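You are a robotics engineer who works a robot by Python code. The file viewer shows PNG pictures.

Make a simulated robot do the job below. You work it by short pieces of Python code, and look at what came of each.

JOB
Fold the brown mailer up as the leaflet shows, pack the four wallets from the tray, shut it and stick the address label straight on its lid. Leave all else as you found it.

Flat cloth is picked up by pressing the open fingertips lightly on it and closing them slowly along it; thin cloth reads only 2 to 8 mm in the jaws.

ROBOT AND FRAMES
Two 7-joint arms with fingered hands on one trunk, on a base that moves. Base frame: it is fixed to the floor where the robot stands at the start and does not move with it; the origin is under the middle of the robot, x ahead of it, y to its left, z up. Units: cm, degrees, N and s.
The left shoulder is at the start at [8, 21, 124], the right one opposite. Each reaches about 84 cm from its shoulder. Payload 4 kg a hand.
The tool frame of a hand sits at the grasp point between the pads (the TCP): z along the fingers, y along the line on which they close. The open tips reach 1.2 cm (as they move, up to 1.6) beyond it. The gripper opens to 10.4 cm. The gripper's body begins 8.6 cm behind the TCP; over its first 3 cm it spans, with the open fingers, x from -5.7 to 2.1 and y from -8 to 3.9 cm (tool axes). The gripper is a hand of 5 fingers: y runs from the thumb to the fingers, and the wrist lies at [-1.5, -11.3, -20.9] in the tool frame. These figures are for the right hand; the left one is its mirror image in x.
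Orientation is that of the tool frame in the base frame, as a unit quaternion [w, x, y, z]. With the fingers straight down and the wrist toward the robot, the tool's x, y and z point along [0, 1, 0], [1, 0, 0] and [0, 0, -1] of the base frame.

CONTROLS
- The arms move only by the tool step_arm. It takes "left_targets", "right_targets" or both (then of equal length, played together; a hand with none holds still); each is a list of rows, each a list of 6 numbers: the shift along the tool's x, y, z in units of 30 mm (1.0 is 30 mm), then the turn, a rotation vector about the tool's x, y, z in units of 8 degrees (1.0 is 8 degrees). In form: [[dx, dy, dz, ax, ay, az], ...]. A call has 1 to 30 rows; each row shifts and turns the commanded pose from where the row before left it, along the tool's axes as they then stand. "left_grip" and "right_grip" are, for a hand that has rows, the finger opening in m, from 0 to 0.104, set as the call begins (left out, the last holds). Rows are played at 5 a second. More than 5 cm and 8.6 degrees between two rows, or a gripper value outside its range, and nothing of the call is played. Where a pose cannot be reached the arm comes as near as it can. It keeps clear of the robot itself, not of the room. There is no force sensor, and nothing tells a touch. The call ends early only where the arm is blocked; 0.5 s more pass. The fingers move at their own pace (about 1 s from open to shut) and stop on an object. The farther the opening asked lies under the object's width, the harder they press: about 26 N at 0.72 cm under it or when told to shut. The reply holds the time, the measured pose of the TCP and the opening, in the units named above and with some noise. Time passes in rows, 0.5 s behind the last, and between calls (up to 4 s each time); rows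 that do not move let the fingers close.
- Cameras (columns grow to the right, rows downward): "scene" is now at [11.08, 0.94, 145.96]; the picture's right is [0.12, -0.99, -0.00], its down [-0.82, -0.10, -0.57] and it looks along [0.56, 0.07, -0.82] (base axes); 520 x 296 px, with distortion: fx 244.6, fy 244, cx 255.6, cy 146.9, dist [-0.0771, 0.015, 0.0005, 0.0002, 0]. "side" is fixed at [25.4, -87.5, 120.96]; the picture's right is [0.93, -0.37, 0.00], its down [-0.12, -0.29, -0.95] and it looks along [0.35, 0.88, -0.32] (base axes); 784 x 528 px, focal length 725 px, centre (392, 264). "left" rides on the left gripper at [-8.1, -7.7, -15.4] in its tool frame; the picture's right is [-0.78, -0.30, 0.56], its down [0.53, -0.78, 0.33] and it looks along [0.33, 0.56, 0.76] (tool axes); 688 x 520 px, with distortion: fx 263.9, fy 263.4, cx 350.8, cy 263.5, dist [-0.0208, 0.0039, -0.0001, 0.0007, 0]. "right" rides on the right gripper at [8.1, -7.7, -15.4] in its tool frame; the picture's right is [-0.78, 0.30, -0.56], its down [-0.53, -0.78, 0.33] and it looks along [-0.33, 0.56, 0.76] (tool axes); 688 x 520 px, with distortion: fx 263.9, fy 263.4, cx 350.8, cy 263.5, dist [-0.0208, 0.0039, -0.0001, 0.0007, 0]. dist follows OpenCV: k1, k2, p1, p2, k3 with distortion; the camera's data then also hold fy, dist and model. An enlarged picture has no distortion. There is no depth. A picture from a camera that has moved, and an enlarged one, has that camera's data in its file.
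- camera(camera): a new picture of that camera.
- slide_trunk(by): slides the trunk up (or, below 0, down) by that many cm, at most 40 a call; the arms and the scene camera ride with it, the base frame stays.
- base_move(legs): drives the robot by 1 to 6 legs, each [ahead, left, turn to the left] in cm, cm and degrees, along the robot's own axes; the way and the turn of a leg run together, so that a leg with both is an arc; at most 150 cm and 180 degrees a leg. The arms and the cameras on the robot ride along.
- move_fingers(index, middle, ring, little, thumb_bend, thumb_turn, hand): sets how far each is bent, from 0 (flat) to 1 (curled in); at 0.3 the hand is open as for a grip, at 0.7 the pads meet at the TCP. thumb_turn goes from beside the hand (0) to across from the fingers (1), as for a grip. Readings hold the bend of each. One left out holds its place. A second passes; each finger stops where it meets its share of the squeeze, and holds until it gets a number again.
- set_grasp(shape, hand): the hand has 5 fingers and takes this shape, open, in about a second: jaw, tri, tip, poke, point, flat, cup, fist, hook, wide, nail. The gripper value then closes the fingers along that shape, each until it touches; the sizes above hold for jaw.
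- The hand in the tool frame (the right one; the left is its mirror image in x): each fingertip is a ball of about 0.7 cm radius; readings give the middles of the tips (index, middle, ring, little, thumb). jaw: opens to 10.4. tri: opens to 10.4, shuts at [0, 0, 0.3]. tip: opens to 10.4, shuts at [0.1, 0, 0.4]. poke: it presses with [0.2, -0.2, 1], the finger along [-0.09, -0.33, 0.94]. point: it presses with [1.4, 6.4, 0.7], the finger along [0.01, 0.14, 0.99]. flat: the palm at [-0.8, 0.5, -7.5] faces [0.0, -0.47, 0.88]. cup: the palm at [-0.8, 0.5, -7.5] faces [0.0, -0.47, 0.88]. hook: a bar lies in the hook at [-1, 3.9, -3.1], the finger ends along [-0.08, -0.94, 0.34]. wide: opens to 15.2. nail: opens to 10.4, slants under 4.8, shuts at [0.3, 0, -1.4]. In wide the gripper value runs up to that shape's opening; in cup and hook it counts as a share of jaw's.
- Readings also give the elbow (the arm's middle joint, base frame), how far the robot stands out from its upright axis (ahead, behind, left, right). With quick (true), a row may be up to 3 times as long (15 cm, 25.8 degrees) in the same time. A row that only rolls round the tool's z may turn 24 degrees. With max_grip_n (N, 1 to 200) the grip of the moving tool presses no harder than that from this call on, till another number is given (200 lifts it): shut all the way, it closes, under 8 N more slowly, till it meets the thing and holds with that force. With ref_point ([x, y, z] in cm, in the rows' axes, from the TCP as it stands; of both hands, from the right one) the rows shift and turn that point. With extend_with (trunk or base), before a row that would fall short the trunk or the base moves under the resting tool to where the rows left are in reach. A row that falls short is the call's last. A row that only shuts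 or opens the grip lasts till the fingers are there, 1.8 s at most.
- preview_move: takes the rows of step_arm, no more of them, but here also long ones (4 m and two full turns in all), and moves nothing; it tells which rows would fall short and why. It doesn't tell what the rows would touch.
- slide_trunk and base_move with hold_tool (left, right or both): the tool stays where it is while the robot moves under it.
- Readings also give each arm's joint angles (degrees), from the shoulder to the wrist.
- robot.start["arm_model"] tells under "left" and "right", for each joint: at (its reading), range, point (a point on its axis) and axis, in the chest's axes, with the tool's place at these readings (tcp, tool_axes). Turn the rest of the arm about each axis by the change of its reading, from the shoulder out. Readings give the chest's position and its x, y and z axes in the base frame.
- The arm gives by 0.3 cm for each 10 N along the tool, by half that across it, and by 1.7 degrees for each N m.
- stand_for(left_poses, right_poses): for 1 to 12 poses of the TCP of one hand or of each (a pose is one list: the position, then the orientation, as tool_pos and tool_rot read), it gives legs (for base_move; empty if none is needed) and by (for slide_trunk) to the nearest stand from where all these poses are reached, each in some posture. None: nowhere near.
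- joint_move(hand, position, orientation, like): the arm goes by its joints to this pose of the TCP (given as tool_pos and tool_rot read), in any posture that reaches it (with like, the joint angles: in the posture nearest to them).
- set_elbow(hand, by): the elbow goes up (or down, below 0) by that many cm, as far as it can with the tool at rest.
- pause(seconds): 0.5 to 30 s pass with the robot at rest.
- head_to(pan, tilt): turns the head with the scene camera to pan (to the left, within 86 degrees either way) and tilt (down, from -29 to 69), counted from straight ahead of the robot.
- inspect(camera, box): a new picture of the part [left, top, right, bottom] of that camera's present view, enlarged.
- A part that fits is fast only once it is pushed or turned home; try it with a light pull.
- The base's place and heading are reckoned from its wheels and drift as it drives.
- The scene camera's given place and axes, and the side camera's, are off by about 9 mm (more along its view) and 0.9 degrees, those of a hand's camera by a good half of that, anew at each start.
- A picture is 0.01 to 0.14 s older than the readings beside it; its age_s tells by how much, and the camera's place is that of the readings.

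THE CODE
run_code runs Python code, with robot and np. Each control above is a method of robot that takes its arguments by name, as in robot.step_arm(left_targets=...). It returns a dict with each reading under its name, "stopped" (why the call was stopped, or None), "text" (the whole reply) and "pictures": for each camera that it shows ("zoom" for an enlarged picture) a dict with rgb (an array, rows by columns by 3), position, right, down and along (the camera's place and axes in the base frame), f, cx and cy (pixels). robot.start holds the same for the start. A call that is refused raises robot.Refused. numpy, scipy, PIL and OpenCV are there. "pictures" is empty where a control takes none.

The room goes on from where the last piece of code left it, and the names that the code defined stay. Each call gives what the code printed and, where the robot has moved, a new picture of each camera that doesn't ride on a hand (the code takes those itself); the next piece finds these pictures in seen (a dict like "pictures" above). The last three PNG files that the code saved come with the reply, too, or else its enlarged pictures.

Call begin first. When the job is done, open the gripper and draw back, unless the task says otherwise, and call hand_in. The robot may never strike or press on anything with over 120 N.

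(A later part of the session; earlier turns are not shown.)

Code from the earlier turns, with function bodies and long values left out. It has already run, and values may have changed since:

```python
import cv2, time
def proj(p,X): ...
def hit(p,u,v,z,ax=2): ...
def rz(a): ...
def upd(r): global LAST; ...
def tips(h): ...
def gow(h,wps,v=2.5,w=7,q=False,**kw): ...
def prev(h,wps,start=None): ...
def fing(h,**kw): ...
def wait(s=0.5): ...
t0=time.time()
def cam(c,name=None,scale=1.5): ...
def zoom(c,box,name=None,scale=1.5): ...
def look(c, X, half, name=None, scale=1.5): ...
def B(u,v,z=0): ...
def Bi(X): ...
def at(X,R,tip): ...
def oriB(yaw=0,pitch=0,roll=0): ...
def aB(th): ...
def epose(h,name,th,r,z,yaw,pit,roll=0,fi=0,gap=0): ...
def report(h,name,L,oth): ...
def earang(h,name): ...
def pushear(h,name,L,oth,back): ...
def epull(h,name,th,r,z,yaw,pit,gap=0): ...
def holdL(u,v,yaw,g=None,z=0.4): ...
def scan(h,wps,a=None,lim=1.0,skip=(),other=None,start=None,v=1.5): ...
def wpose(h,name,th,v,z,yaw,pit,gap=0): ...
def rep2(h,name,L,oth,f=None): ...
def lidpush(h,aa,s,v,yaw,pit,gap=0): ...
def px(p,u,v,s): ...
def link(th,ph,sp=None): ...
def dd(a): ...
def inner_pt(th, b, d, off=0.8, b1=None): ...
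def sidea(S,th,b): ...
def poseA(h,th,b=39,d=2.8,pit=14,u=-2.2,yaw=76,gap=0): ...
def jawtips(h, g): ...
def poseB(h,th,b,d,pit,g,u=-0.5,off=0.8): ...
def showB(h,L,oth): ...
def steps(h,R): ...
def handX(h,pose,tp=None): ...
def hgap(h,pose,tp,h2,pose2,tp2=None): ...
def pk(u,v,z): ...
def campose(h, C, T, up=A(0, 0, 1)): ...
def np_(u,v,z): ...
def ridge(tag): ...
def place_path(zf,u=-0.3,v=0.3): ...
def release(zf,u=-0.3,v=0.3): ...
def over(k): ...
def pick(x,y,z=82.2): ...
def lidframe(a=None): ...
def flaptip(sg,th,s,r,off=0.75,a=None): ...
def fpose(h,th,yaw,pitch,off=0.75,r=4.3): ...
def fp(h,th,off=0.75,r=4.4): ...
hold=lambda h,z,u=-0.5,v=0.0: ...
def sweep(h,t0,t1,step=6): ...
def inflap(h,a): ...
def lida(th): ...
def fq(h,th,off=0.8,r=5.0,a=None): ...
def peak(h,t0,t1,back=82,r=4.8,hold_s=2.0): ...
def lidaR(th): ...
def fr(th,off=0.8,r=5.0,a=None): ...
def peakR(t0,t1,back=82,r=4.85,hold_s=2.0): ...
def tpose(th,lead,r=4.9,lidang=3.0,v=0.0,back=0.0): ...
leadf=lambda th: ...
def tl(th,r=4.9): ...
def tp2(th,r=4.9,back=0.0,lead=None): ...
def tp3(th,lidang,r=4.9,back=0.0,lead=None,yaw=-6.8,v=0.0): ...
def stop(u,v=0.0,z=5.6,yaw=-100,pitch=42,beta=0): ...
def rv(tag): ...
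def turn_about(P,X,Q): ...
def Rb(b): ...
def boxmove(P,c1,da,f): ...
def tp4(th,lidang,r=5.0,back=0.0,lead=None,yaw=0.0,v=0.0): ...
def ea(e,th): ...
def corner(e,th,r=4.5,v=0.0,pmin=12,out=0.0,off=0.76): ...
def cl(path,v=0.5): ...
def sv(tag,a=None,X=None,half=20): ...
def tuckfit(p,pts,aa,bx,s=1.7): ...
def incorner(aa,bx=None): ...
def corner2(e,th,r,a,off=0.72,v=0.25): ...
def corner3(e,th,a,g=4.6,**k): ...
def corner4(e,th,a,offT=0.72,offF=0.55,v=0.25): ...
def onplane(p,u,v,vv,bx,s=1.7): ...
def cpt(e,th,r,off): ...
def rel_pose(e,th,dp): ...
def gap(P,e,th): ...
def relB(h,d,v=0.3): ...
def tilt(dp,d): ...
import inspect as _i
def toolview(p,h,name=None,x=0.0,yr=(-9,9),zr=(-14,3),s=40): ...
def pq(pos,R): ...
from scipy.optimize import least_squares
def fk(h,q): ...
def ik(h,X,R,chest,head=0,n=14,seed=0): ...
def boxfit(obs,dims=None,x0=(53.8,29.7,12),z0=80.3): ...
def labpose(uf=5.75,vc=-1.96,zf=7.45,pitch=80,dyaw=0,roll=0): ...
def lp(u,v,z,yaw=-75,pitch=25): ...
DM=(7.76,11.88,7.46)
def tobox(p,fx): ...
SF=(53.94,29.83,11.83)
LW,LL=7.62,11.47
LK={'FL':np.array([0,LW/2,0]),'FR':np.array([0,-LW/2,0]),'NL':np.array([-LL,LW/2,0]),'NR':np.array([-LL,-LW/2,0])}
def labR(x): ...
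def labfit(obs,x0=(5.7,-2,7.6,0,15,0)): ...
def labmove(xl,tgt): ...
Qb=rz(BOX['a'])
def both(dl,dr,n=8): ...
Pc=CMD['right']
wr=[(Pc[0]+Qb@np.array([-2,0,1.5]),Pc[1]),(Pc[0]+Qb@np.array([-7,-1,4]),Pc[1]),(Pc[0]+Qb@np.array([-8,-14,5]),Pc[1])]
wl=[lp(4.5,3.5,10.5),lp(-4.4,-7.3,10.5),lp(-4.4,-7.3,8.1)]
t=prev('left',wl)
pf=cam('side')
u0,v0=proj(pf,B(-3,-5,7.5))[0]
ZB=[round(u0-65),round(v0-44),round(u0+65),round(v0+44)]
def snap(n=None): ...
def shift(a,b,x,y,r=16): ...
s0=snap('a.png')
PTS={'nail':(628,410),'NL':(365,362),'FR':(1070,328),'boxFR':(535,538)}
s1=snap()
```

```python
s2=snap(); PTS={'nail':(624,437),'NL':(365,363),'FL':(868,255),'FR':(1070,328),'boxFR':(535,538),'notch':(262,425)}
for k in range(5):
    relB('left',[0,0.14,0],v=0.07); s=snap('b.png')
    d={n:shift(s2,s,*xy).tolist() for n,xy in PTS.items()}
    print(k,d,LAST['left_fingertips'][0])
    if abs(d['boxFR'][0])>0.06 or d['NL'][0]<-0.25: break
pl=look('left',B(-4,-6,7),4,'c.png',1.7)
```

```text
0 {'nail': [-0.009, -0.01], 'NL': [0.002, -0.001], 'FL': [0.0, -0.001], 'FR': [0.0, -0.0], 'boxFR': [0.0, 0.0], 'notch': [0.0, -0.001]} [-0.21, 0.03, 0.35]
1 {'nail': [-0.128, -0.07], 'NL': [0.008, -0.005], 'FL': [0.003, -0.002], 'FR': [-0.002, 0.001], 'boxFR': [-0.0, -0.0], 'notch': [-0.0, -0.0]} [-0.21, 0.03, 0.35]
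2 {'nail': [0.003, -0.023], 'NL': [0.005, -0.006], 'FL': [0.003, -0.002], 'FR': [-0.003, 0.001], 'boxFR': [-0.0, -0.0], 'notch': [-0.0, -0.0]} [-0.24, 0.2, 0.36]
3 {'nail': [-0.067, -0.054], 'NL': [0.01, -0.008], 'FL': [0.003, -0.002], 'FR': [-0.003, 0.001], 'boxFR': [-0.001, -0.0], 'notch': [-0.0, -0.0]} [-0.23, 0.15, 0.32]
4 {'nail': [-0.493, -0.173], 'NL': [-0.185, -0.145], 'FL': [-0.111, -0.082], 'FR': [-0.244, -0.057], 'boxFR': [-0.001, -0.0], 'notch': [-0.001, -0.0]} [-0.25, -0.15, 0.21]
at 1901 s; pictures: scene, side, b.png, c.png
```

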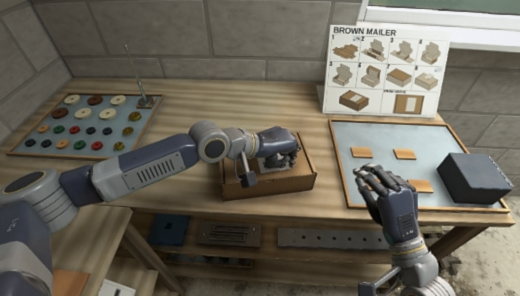

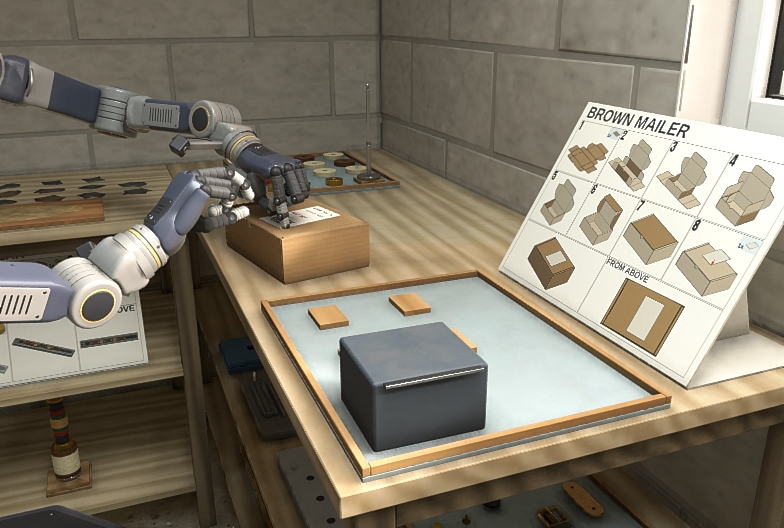

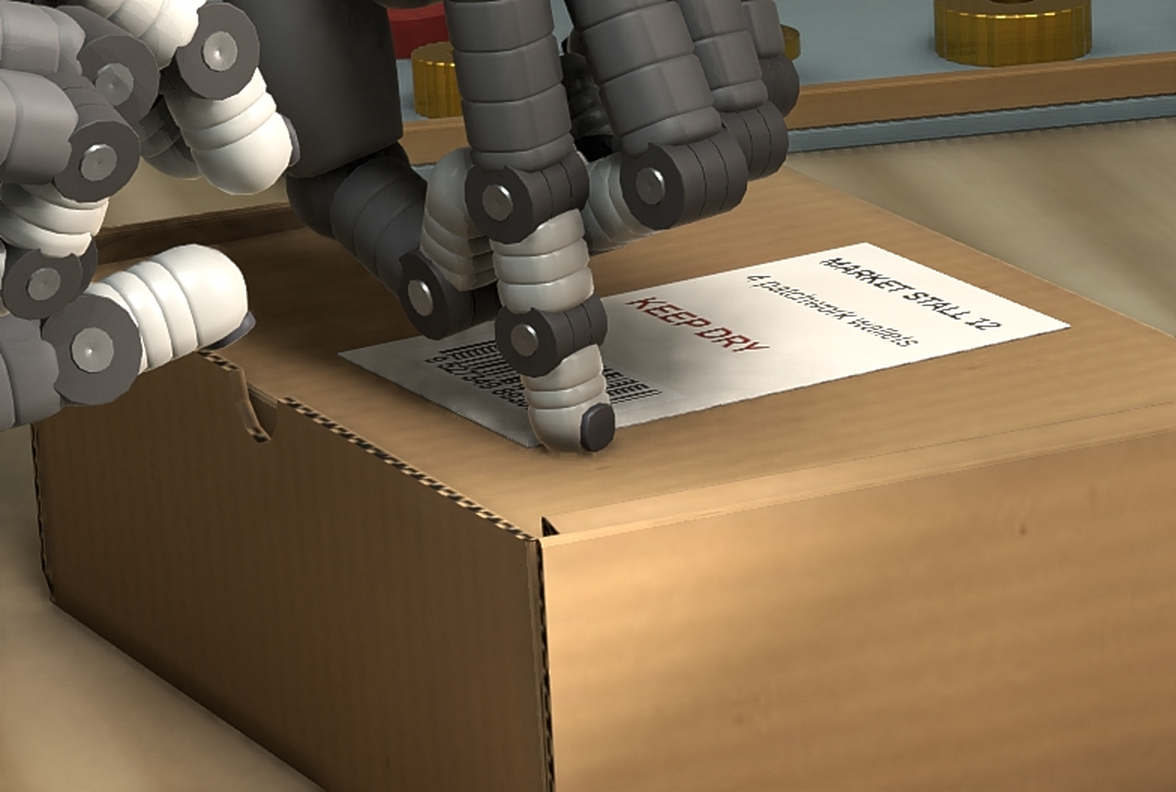

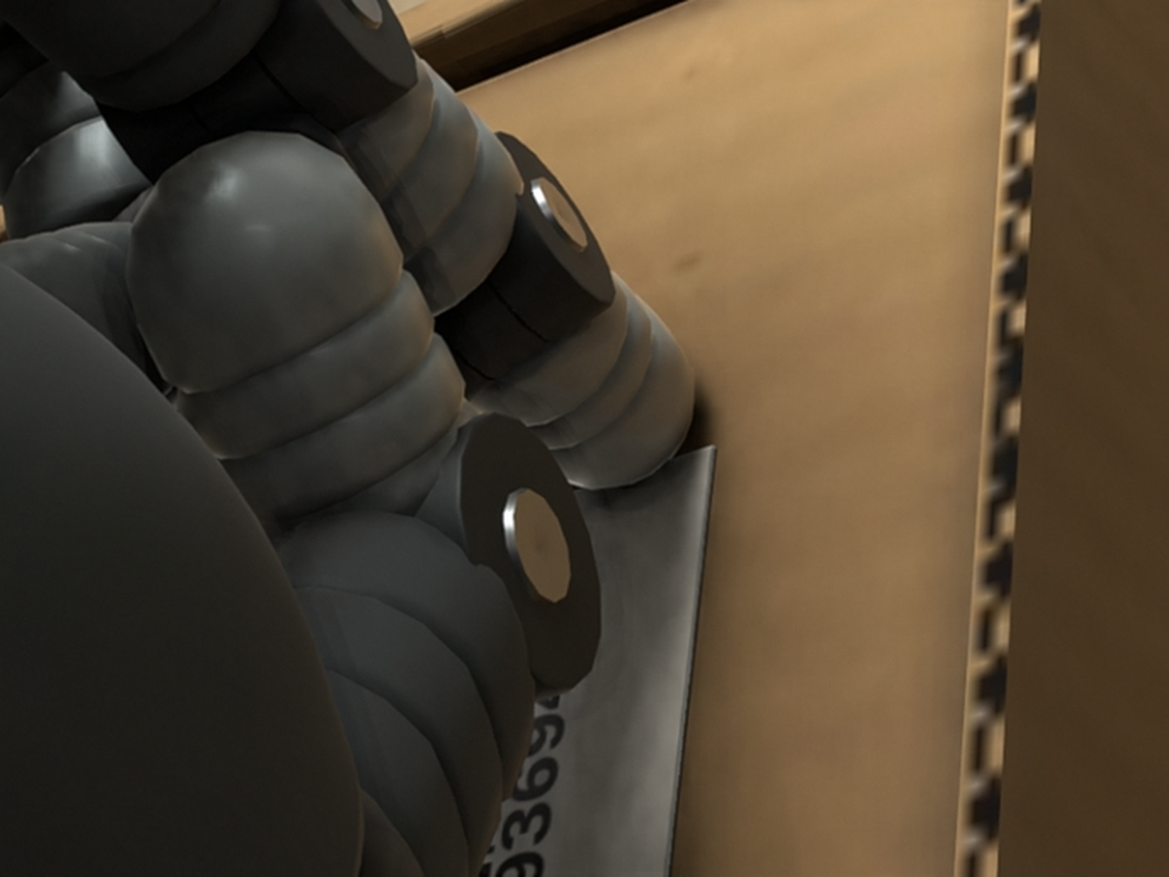

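```python
def flatfit(q,sc,pts,zc=7.36,sl=-1.45):
    def f(x):
        out=[]
        for k,(u,v) in pts.items():
            X=np.array([x[0],x[1],0])+rz(x[2])@(LK[k]+[LL/2,0,0]); X[2]=zc-X[0]*np.tan(np.radians(sl))
            out+=list((proj(q,X)[0]*sc-[u,v])*np.linalg.norm(X-q['position'])/q['f']/sc)
        return np.array(out)
    s=least_squares(f,[0,-2,0]); return s.x.round(2),np.abs(s.fun).max().round(3)
print('before',flatfit(tobox(s0,SF),1.5,{'NL':(348,362),'FL':(868,247),'FR':(1084,328),'NR':(551,452)}))
print('now',flatfit(tobox(s,SF),1.5,{'NL':(337,355),'FL':(864,242),'FR':(1071,326),'NR':(528,446)}))
pb=look('scene',B(0,0,7),18,'a.png',2)
```

```text
before (array([ 0.4 , -2.27,  4.31]), np.float64(0.05))
now (array([ 0.35, -1.83,  2.74]), np.float64(0.043))
at 1901 s; pictures: a.png
```

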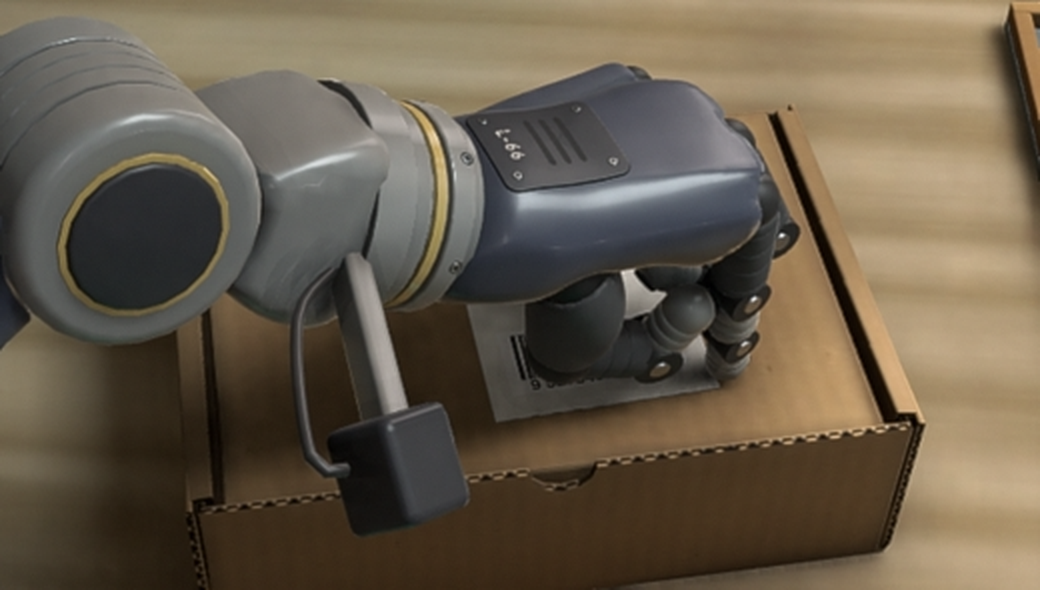

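```python
s3=snap(); PTS={'nail':(597,427),'NL':(354,356),'FL':(864,250),'FR':(1057,326),'boxFR':(535,538)}
for k in range(2):
    relB('left',[-0.14,0.13,0],v=0.06); s=snap('b.png')
    d={n:shift(s3,s,*xy).tolist() for n,xy in PTS.items()}
    print(k,d,LAST['left_fingertips'][0])
    if abs(d['boxFR'][0])>0.06: break
pl=look('left',B(-4,-6,7),4,'c.png',1.7)
```

```text
0 {'nail': [0.005, 0.015], 'NL': [-0.051, -0.013], 'FL': [-0.035, -0.003], 'FR': [-0.05, -0.001], 'boxFR': [-0.0, 0.0]} [-0.24, 0.12, 0.36]
1 {'nail': [-0.063, 0.025], 'NL': [-0.067, -0.011], 'FL': [-0.036, -0.003], 'FR': [-0.05, -0.001], 'boxFR': [-0.0, 0.0]} [-0.22, 0.18, 0.45]
at 1903 s; pictures: scene, side, b.png, c.png
```

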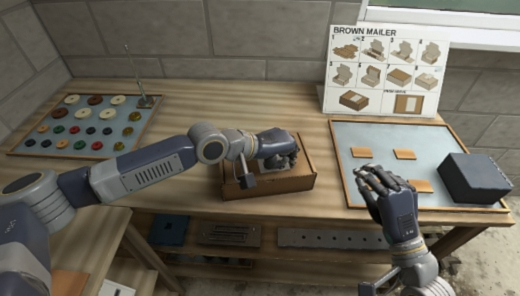

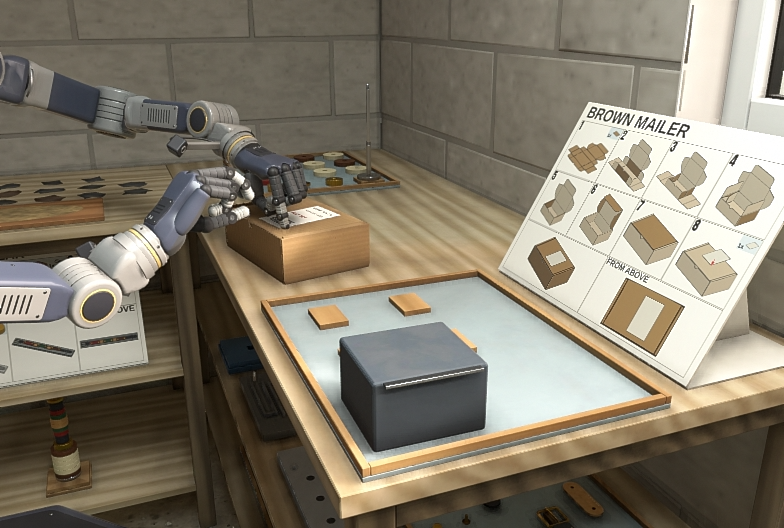

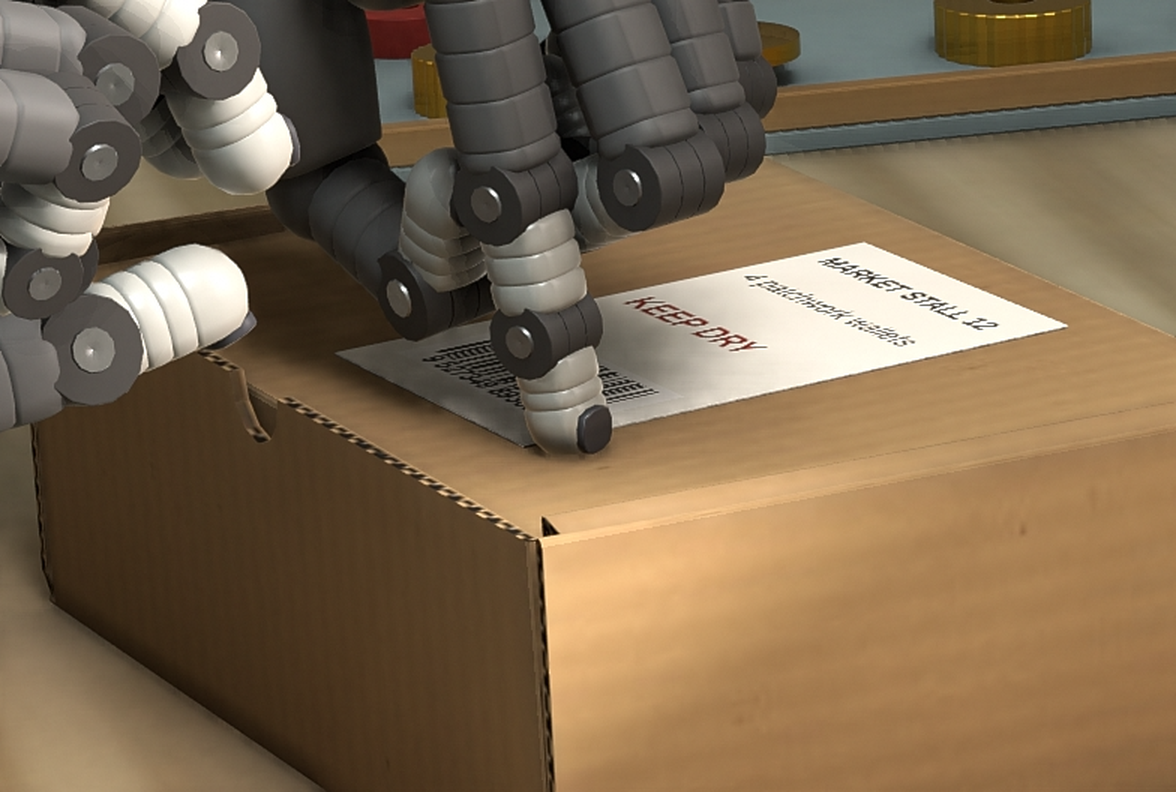

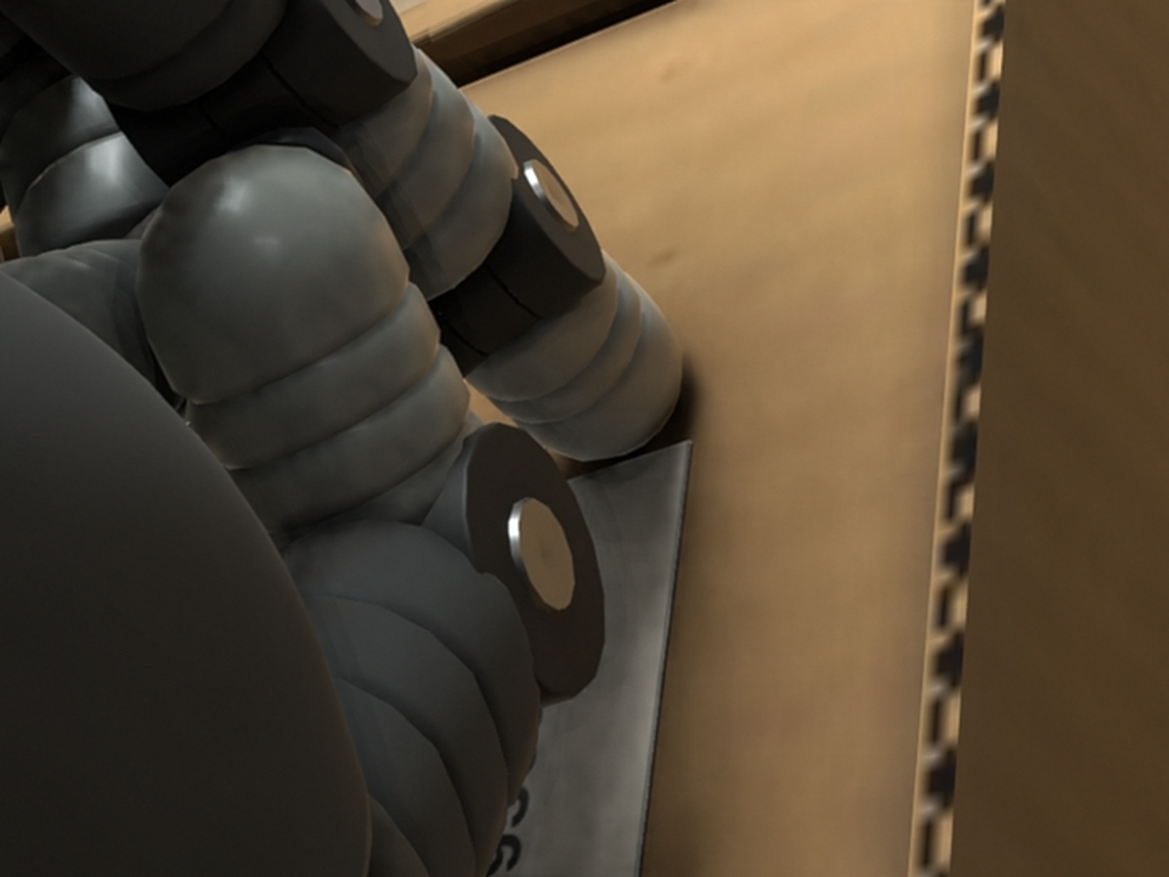

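```python
relB('left',[0,-0.15,0.4],v=0.1)
gow('left',[lp(-4.4,-6.8,10.5),lp(5.0,3.2,10.5)],v=1.2)
print(LAST['left_bend'],LAST['left_fingertips'])
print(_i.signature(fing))
r=upd(robot.move_fingers(hand='left',index=0.70))
print(LAST['left_bend'],LAST['left_fingertips'],LAST['left_shape'])
pb=look('scene',B(0,0,7),18,'a.png',2)
s=snap('b.png')
pl=look('left',B(1,0,8),13,'c.png',1.7)
```

```text
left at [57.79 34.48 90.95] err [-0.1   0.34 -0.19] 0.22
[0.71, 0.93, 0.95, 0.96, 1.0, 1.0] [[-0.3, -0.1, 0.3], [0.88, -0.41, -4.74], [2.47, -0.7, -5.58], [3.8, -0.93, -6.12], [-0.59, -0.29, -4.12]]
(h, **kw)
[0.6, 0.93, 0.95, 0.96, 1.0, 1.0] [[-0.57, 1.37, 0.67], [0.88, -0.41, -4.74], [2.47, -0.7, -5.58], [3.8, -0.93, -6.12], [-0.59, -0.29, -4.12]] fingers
at 1909 s; pictures: scene, side, a.png, b.png, c.png
```

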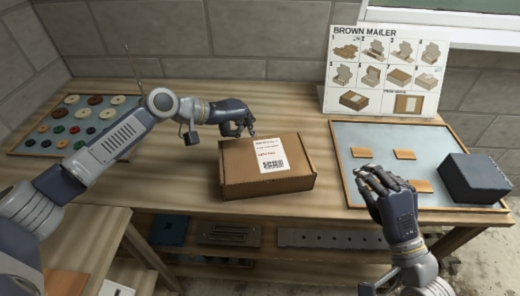

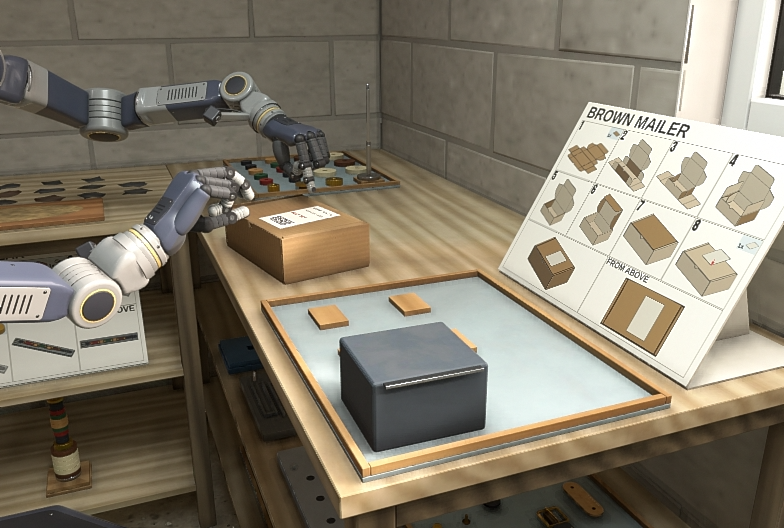

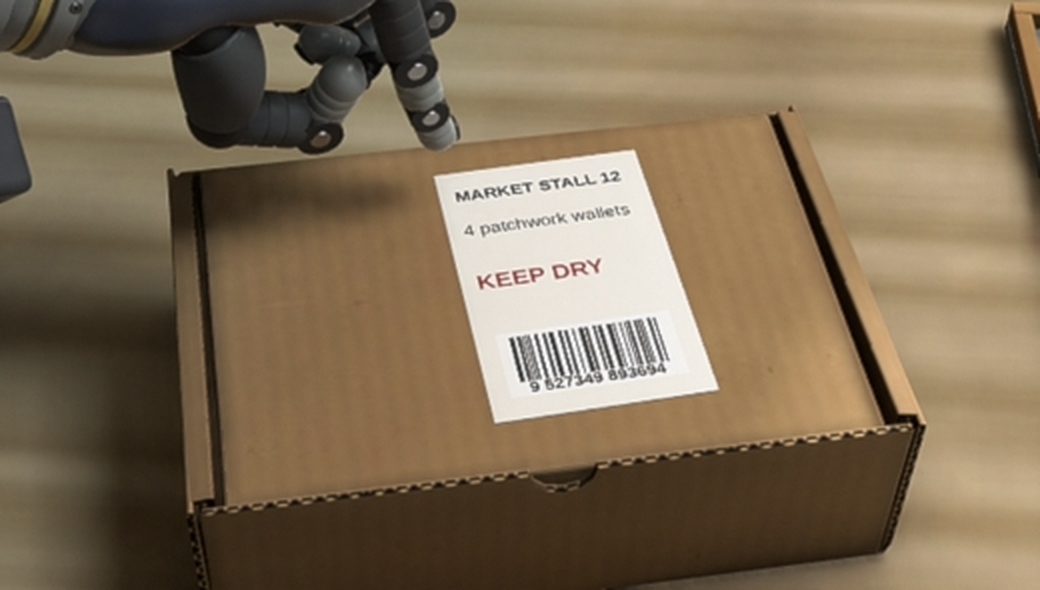

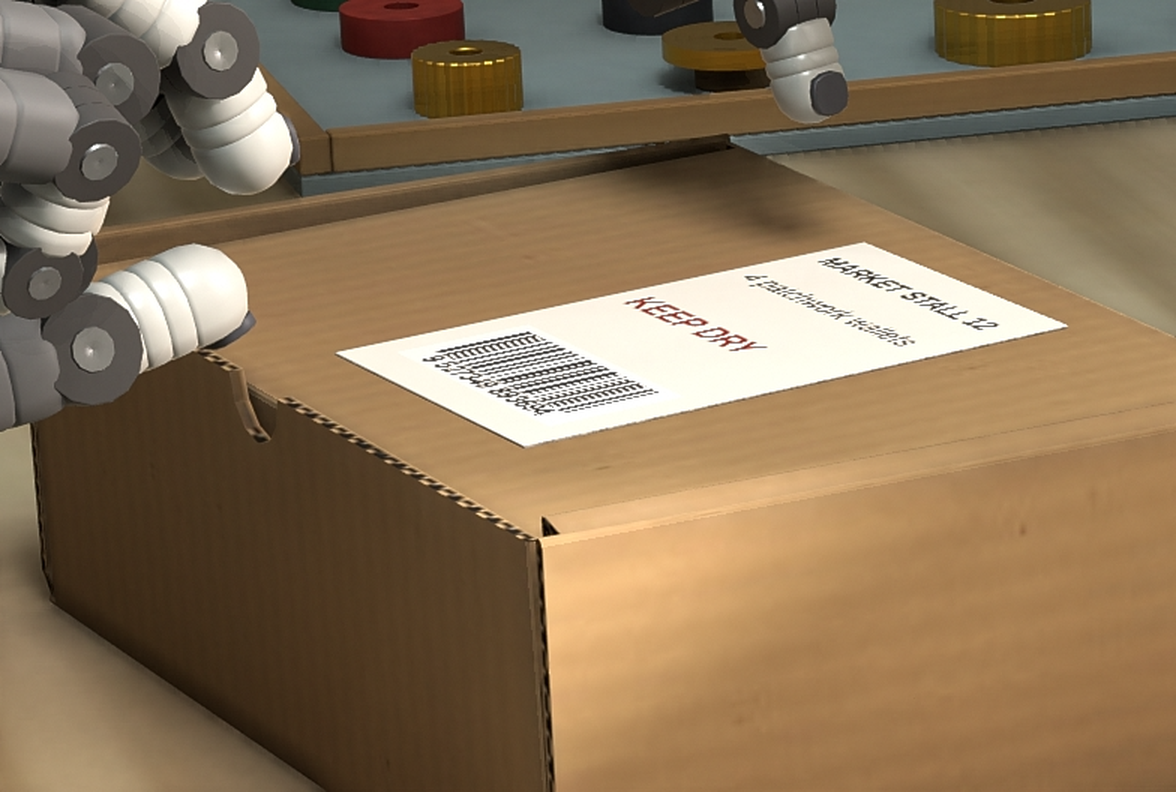

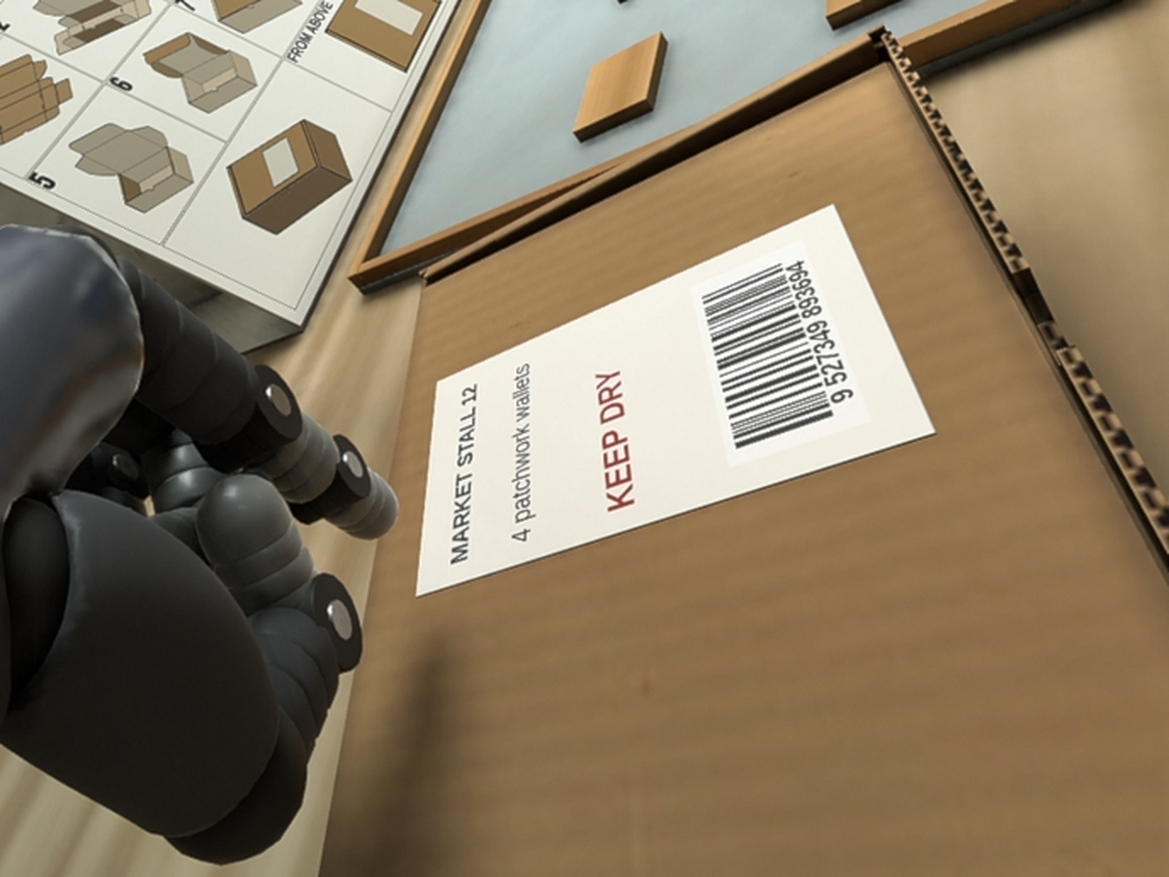

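```python
wait(1.5); print(LAST['left_bend'],LAST['left_fingertips'][0])
o_sc=[(pb,2,k,u,v) for k,u,v in [((1,1,1),168,170),((1,-1,1),792,106),((-1,1,1),188,513),((-1,-1,1),926,424)]]
fs3,e=boxfit(o_sc,dims=DM); print(fs3,e)
qs=tobox(pb,fs3); ql=tobox(pl,fs3)
print('side',flatfit(tobox(s,SF),1.5,{'NL':(334,354),'FL':(862,242),'FR':(1069,326),'NR':(525,447)}))
print('scene',flatfit(qs,2,{'FL':(433,176),'FR':(635,150),'NL':(495,423),'NR':(719,389)}))
print('left',flatfit(ql,1.7,{'FL':(416,597),'FR':(438,381),'NL':(936,433),'NR':(833,204)}))
a,b=hit(ql,318/1.7,877/1.7,7.5),hit(ql,421/1.7,290/1.7,7.5); print('hinge in left',a,b,np.degrees(np.arctan2(b[0]-a[0],a[1]-b[1])))
a,b=hit(ql,1169/1.7,548/1.7,7.35),hit(ql,890/1.7,45/1.7,7.35); print('front in left',a,b,np.degrees(np.arctan2(b[0]-a[0],a[1]-b[1])))
```

```text
[0.59, 0.93, 0.95, 0.96, 1.0, 1.0] [-0.7, 1.4, 0.71]
[53.37 29.74 11.97] 0.08
side (array([ 0.32, -1.8 ,  2.67]), np.float64(0.033))
scene (array([ 0.38, -1.75,  1.97]), np.float64(0.037))
left (array([ 0.36, -1.42,  1.68]), np.float64(0.094))
hinge in left [7.49 8.71 7.5 ] [  7.44 -10.29   7.5 ] -0.1645614130518695
front in left [-7.63  5.53  7.35] [ -7.72 -10.53   7.35] -0.31800230590817363
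at 1911 s; pictures: scene, side
```

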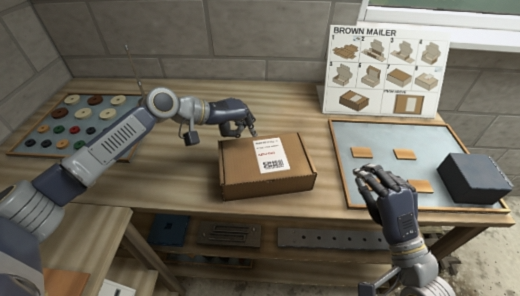

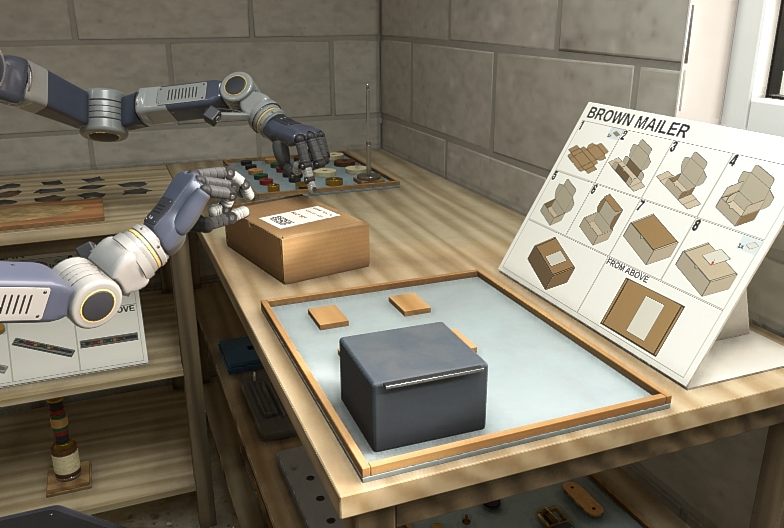

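```python
TPL=np.array(LAST['left_fingertips'][0])
def lq(u,v,z,yaw=-75,pitch=20): return at(B(u,v,z),oriB(yaw,pitch),TPL)
gow('left',[lq(5.3,2.9,9.0)],v=0.5,w=2)
gow('left',[lq(5.3,2.9,8.1)],v=0.2)
print(Bi(tips('left')[0]),LAST['left_fingertips'][0])
s=snap('b.png'); pb=look('scene',B(3,0,7),10,'a.png',2)
pl=look('left',B(5,2,7.5),4,'c.png',1.7)
```

```text
left at [57.91 35.79 89.27] err [-0.08  0.4  -0.32] 0.24
left at [57.93 35.71 88.47] err [-0.06  0.32 -0.22] 0.24
[5.31 3.22 7.88] [-0.7, 1.4, 0.71]
at 1913 s; pictures: scene, side, b.png, a.png, c.png
```

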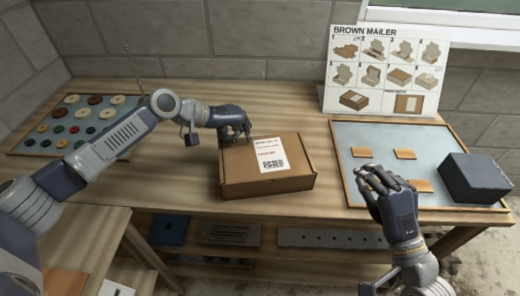

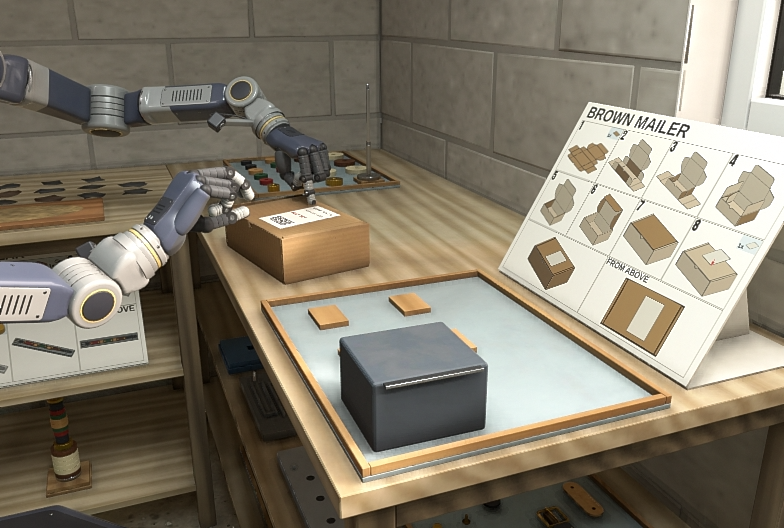

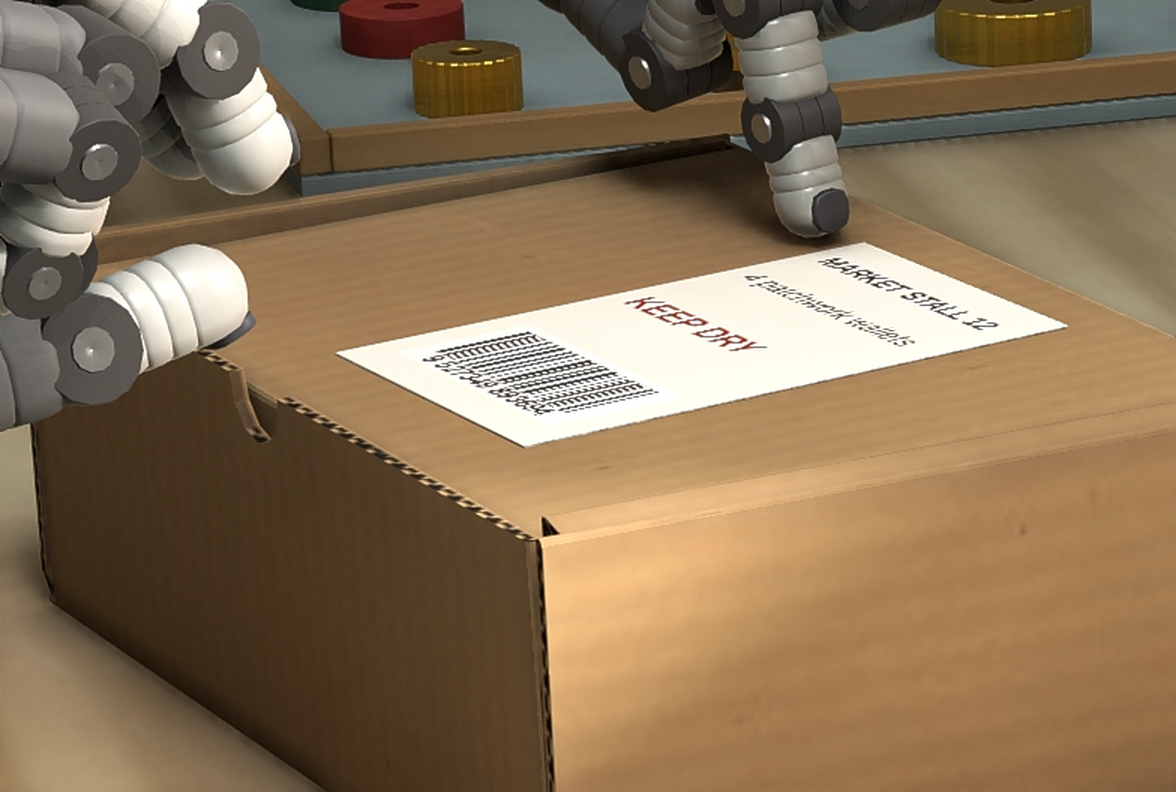

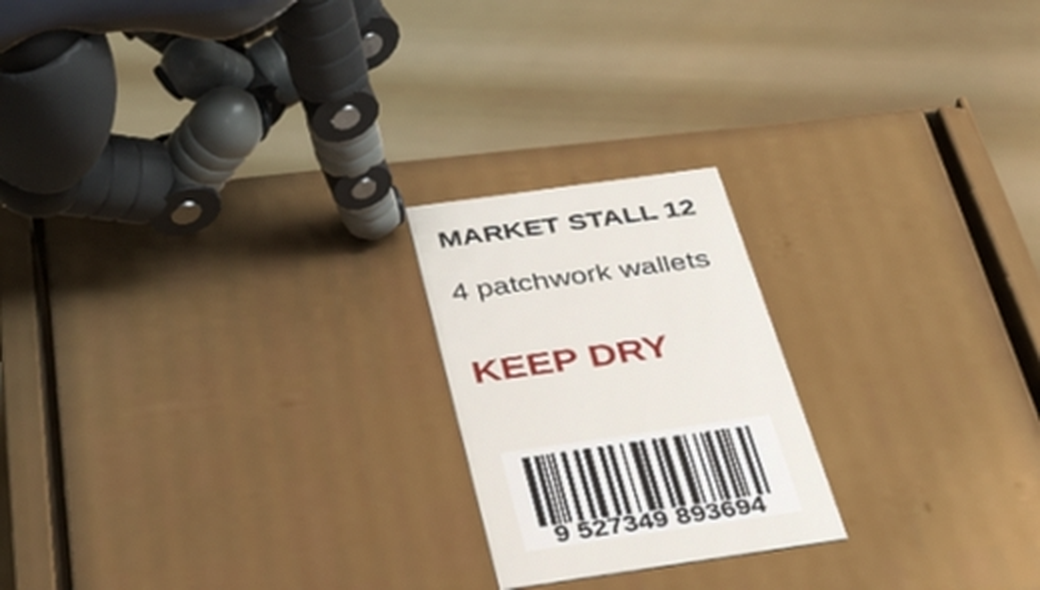

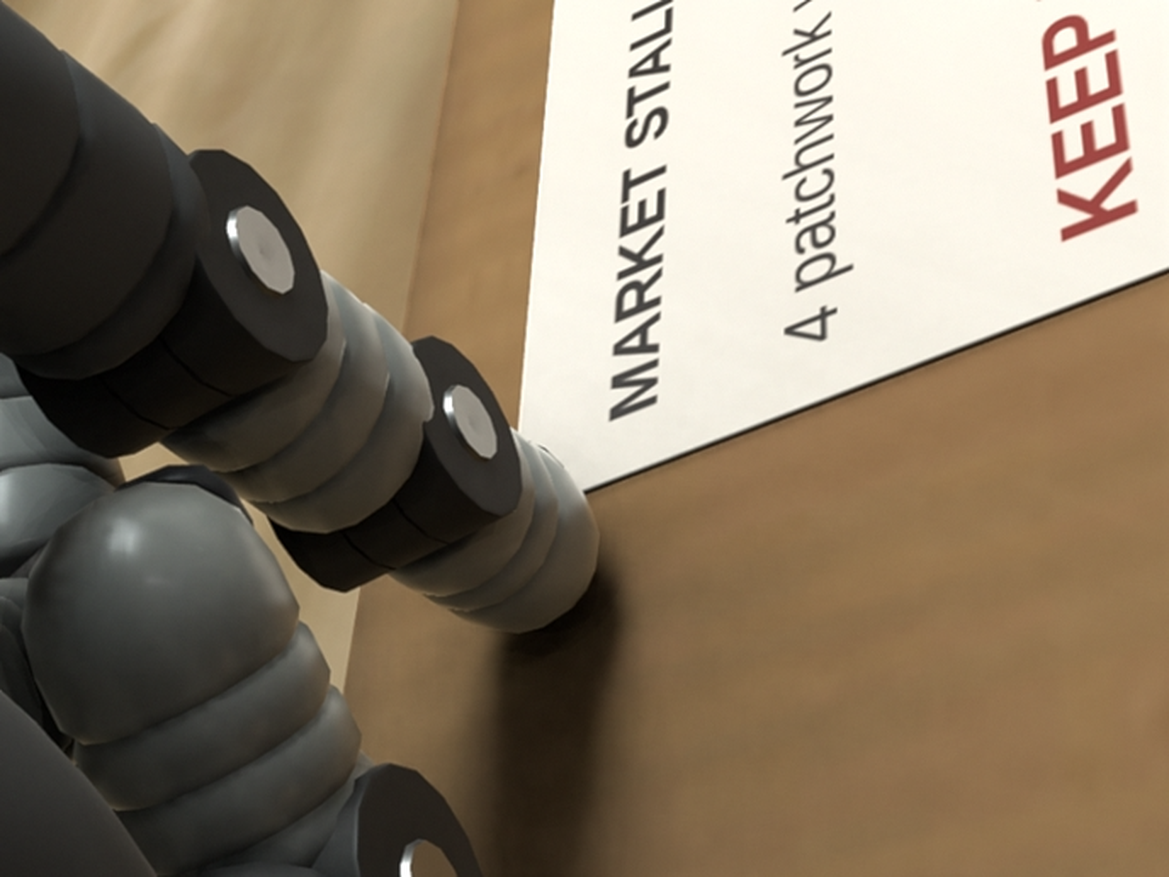

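```python
relB('left',[0.15,-0.45,0],v=0.1)
s4=snap('a.png'); 
n0=np.array([831,210])+shift(s,s4,831,210)*54; t0=np.array([640,68])+shift(s,s4,640,68)*54; print(n0,t0)
PTS={'nail':n0,'thumb':t0,'NL':(351,355),'FR':(1055,326),'boxFR':(535,538)}
for k in range(6):
    relB('left',[0,0,-0.04],v=0.04); s=snap('b.png')
    d={n:shift(s4,s,*xy).tolist() for n,xy in PTS.items()}
    print(k,d,LAST['left_fingertips'][0])
    if d['NL'][1]>0.008 or d['thumb'][1]-d['nail'][1]>0.025: break
pl=look('left',B(5,2,7.5),4,'c.png',1.7)
```

```text
Traceback (most recent call last):
  File "code365", line 3, in <module>
    n0=np.array([831,210])+shift(s,s4,831,210)*54; t0=np.array([640,68])+shift(s,s4,640,68)*54; print(n0,t0)
                                                                         ~~~~~^^^^^^^^^^^^^
  File "code357", line 7, in shift
    c=cv2.matchTemplate(S,T,cv2.TM_CCOEFF_NORMED); j,i=np.unravel_index(c.argmax(),c.shape)
cv2.error: OpenCV(4.12.0) /io/opencv/modules/imgproc/src/templmatch.cpp:1179: error: (-215:Assertion failed) _img.size().height <= _templ.size().height && _img.size().width <= _templ.size().width in function 'matchTemplate'
at 1914 s; pictures: scene, side, a.png
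```

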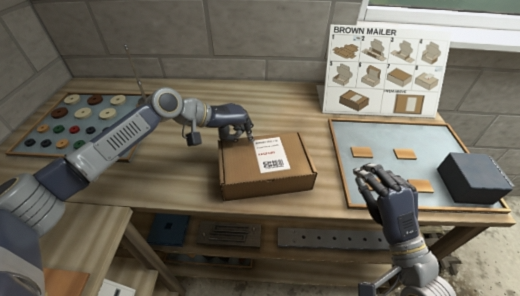

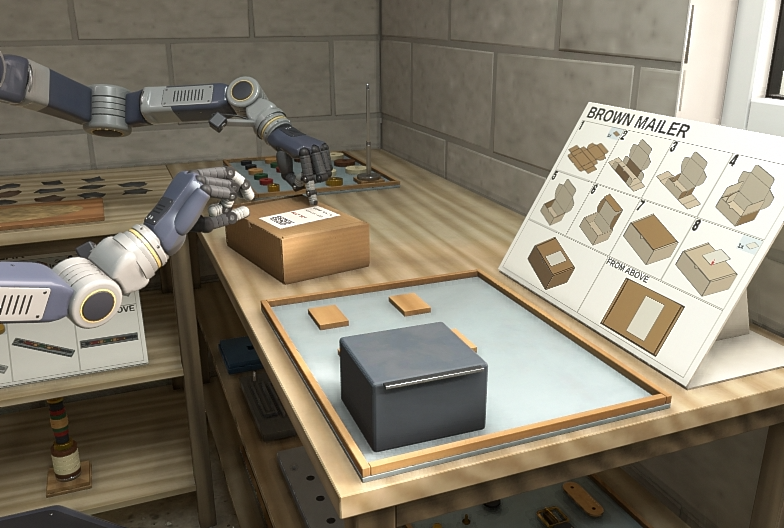

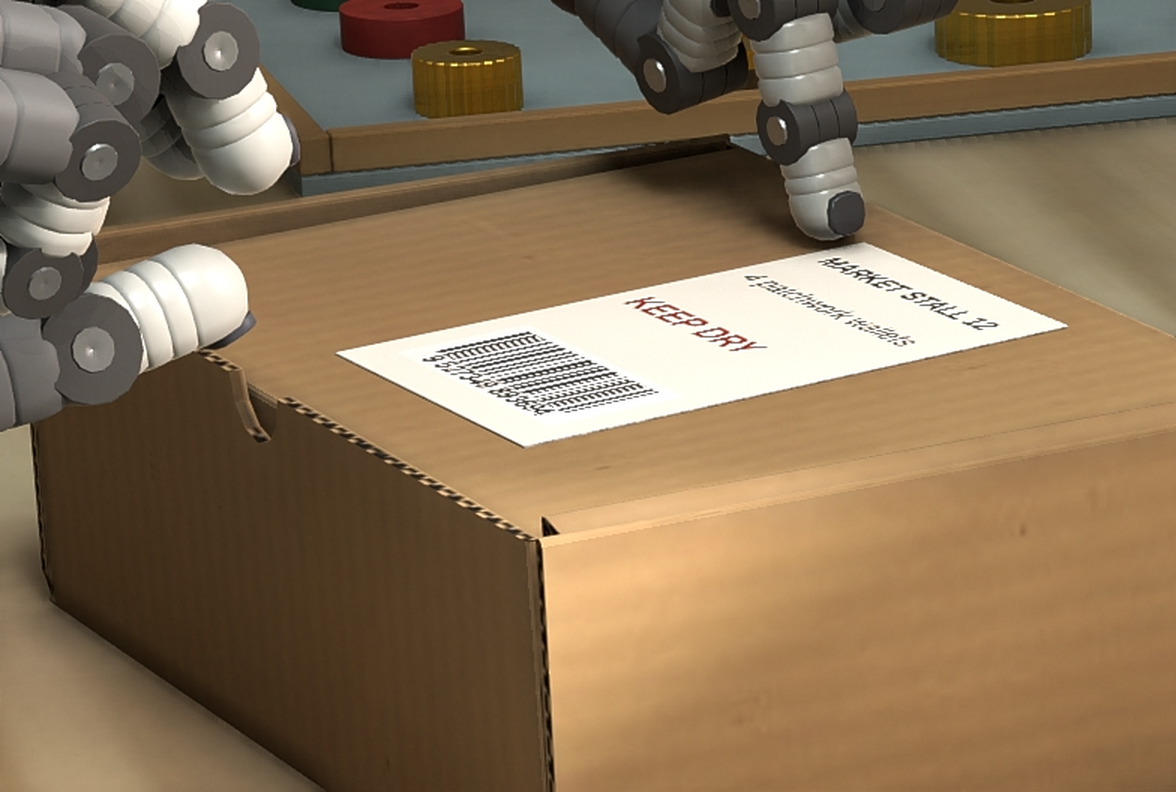

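```python
PTS={'nail':(846,213),'thumb':(656,76),'NL':(351,355),'FR':(1055,326),'boxFR':(535,538)}
for k in range(6):
    relB('left',[0,0,-0.04],v=0.04); s=snap('b.png')
    d={n:shift(s4,s,*xy).tolist() for n,xy in PTS.items()}
    print(k,d,LAST['left_fingertips'][0])
    if d['NL'][1]>0.008 or d['thumb'][1]-d['nail'][1]>0.025: break
pl=look('left',B(5,2,7.5),4,'c.png',1.7)
```

```text
0 {'nail': [0.005, 0.06], 'thumb': [0.003, 0.056], 'NL': [-0.0, -0.0], 'FR': [-0.0, 0.0], 'boxFR': [-0.0, 0.0]} [-0.7, 1.4, 0.71]
1 {'nail': [0.006, 0.112], 'thumb': [0.004, 0.108], 'NL': [-0.0, -0.0], 'FR': [-0.0, -0.0], 'boxFR': [-0.0, 0.0]} [-0.7, 1.4, 0.71]
2 {'nail': [0.011, 0.133], 'thumb': [0.002, 0.125], 'NL': [0.001, -0.001], 'FR': [-0.001, -0.001], 'boxFR': [-0.0, -0.0]} [-0.7, 1.4, 0.71]
3 {'nail': [0.011, 0.131], 'thumb': [0.003, 0.122], 'NL': [0.001, -0.001], 'FR': [-0.0, -0.0], 'boxFR': [-0.0, 0.0]} [-0.7, 1.4, 0.71]
4 {'nail': [0.092, 0.165], 'thumb': [0.022, 0.189], 'NL': [0.001, 0.001], 'FR': [0.001, 0.0], 'boxFR': [-0.0, 0.0]} [-0.76, 1.58, 0.7]
5 {'nail': [0.45, 0.216], 'thumb': [0.004, 0.254], 'NL': [0.086, -0.0], 'FR': [0.09, 0.116], 'boxFR': [-0.0, 0.0]} [-0.72, 2.09, 0.81]
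at 1917 s; pictures: scene, side, b.png, c.png
```

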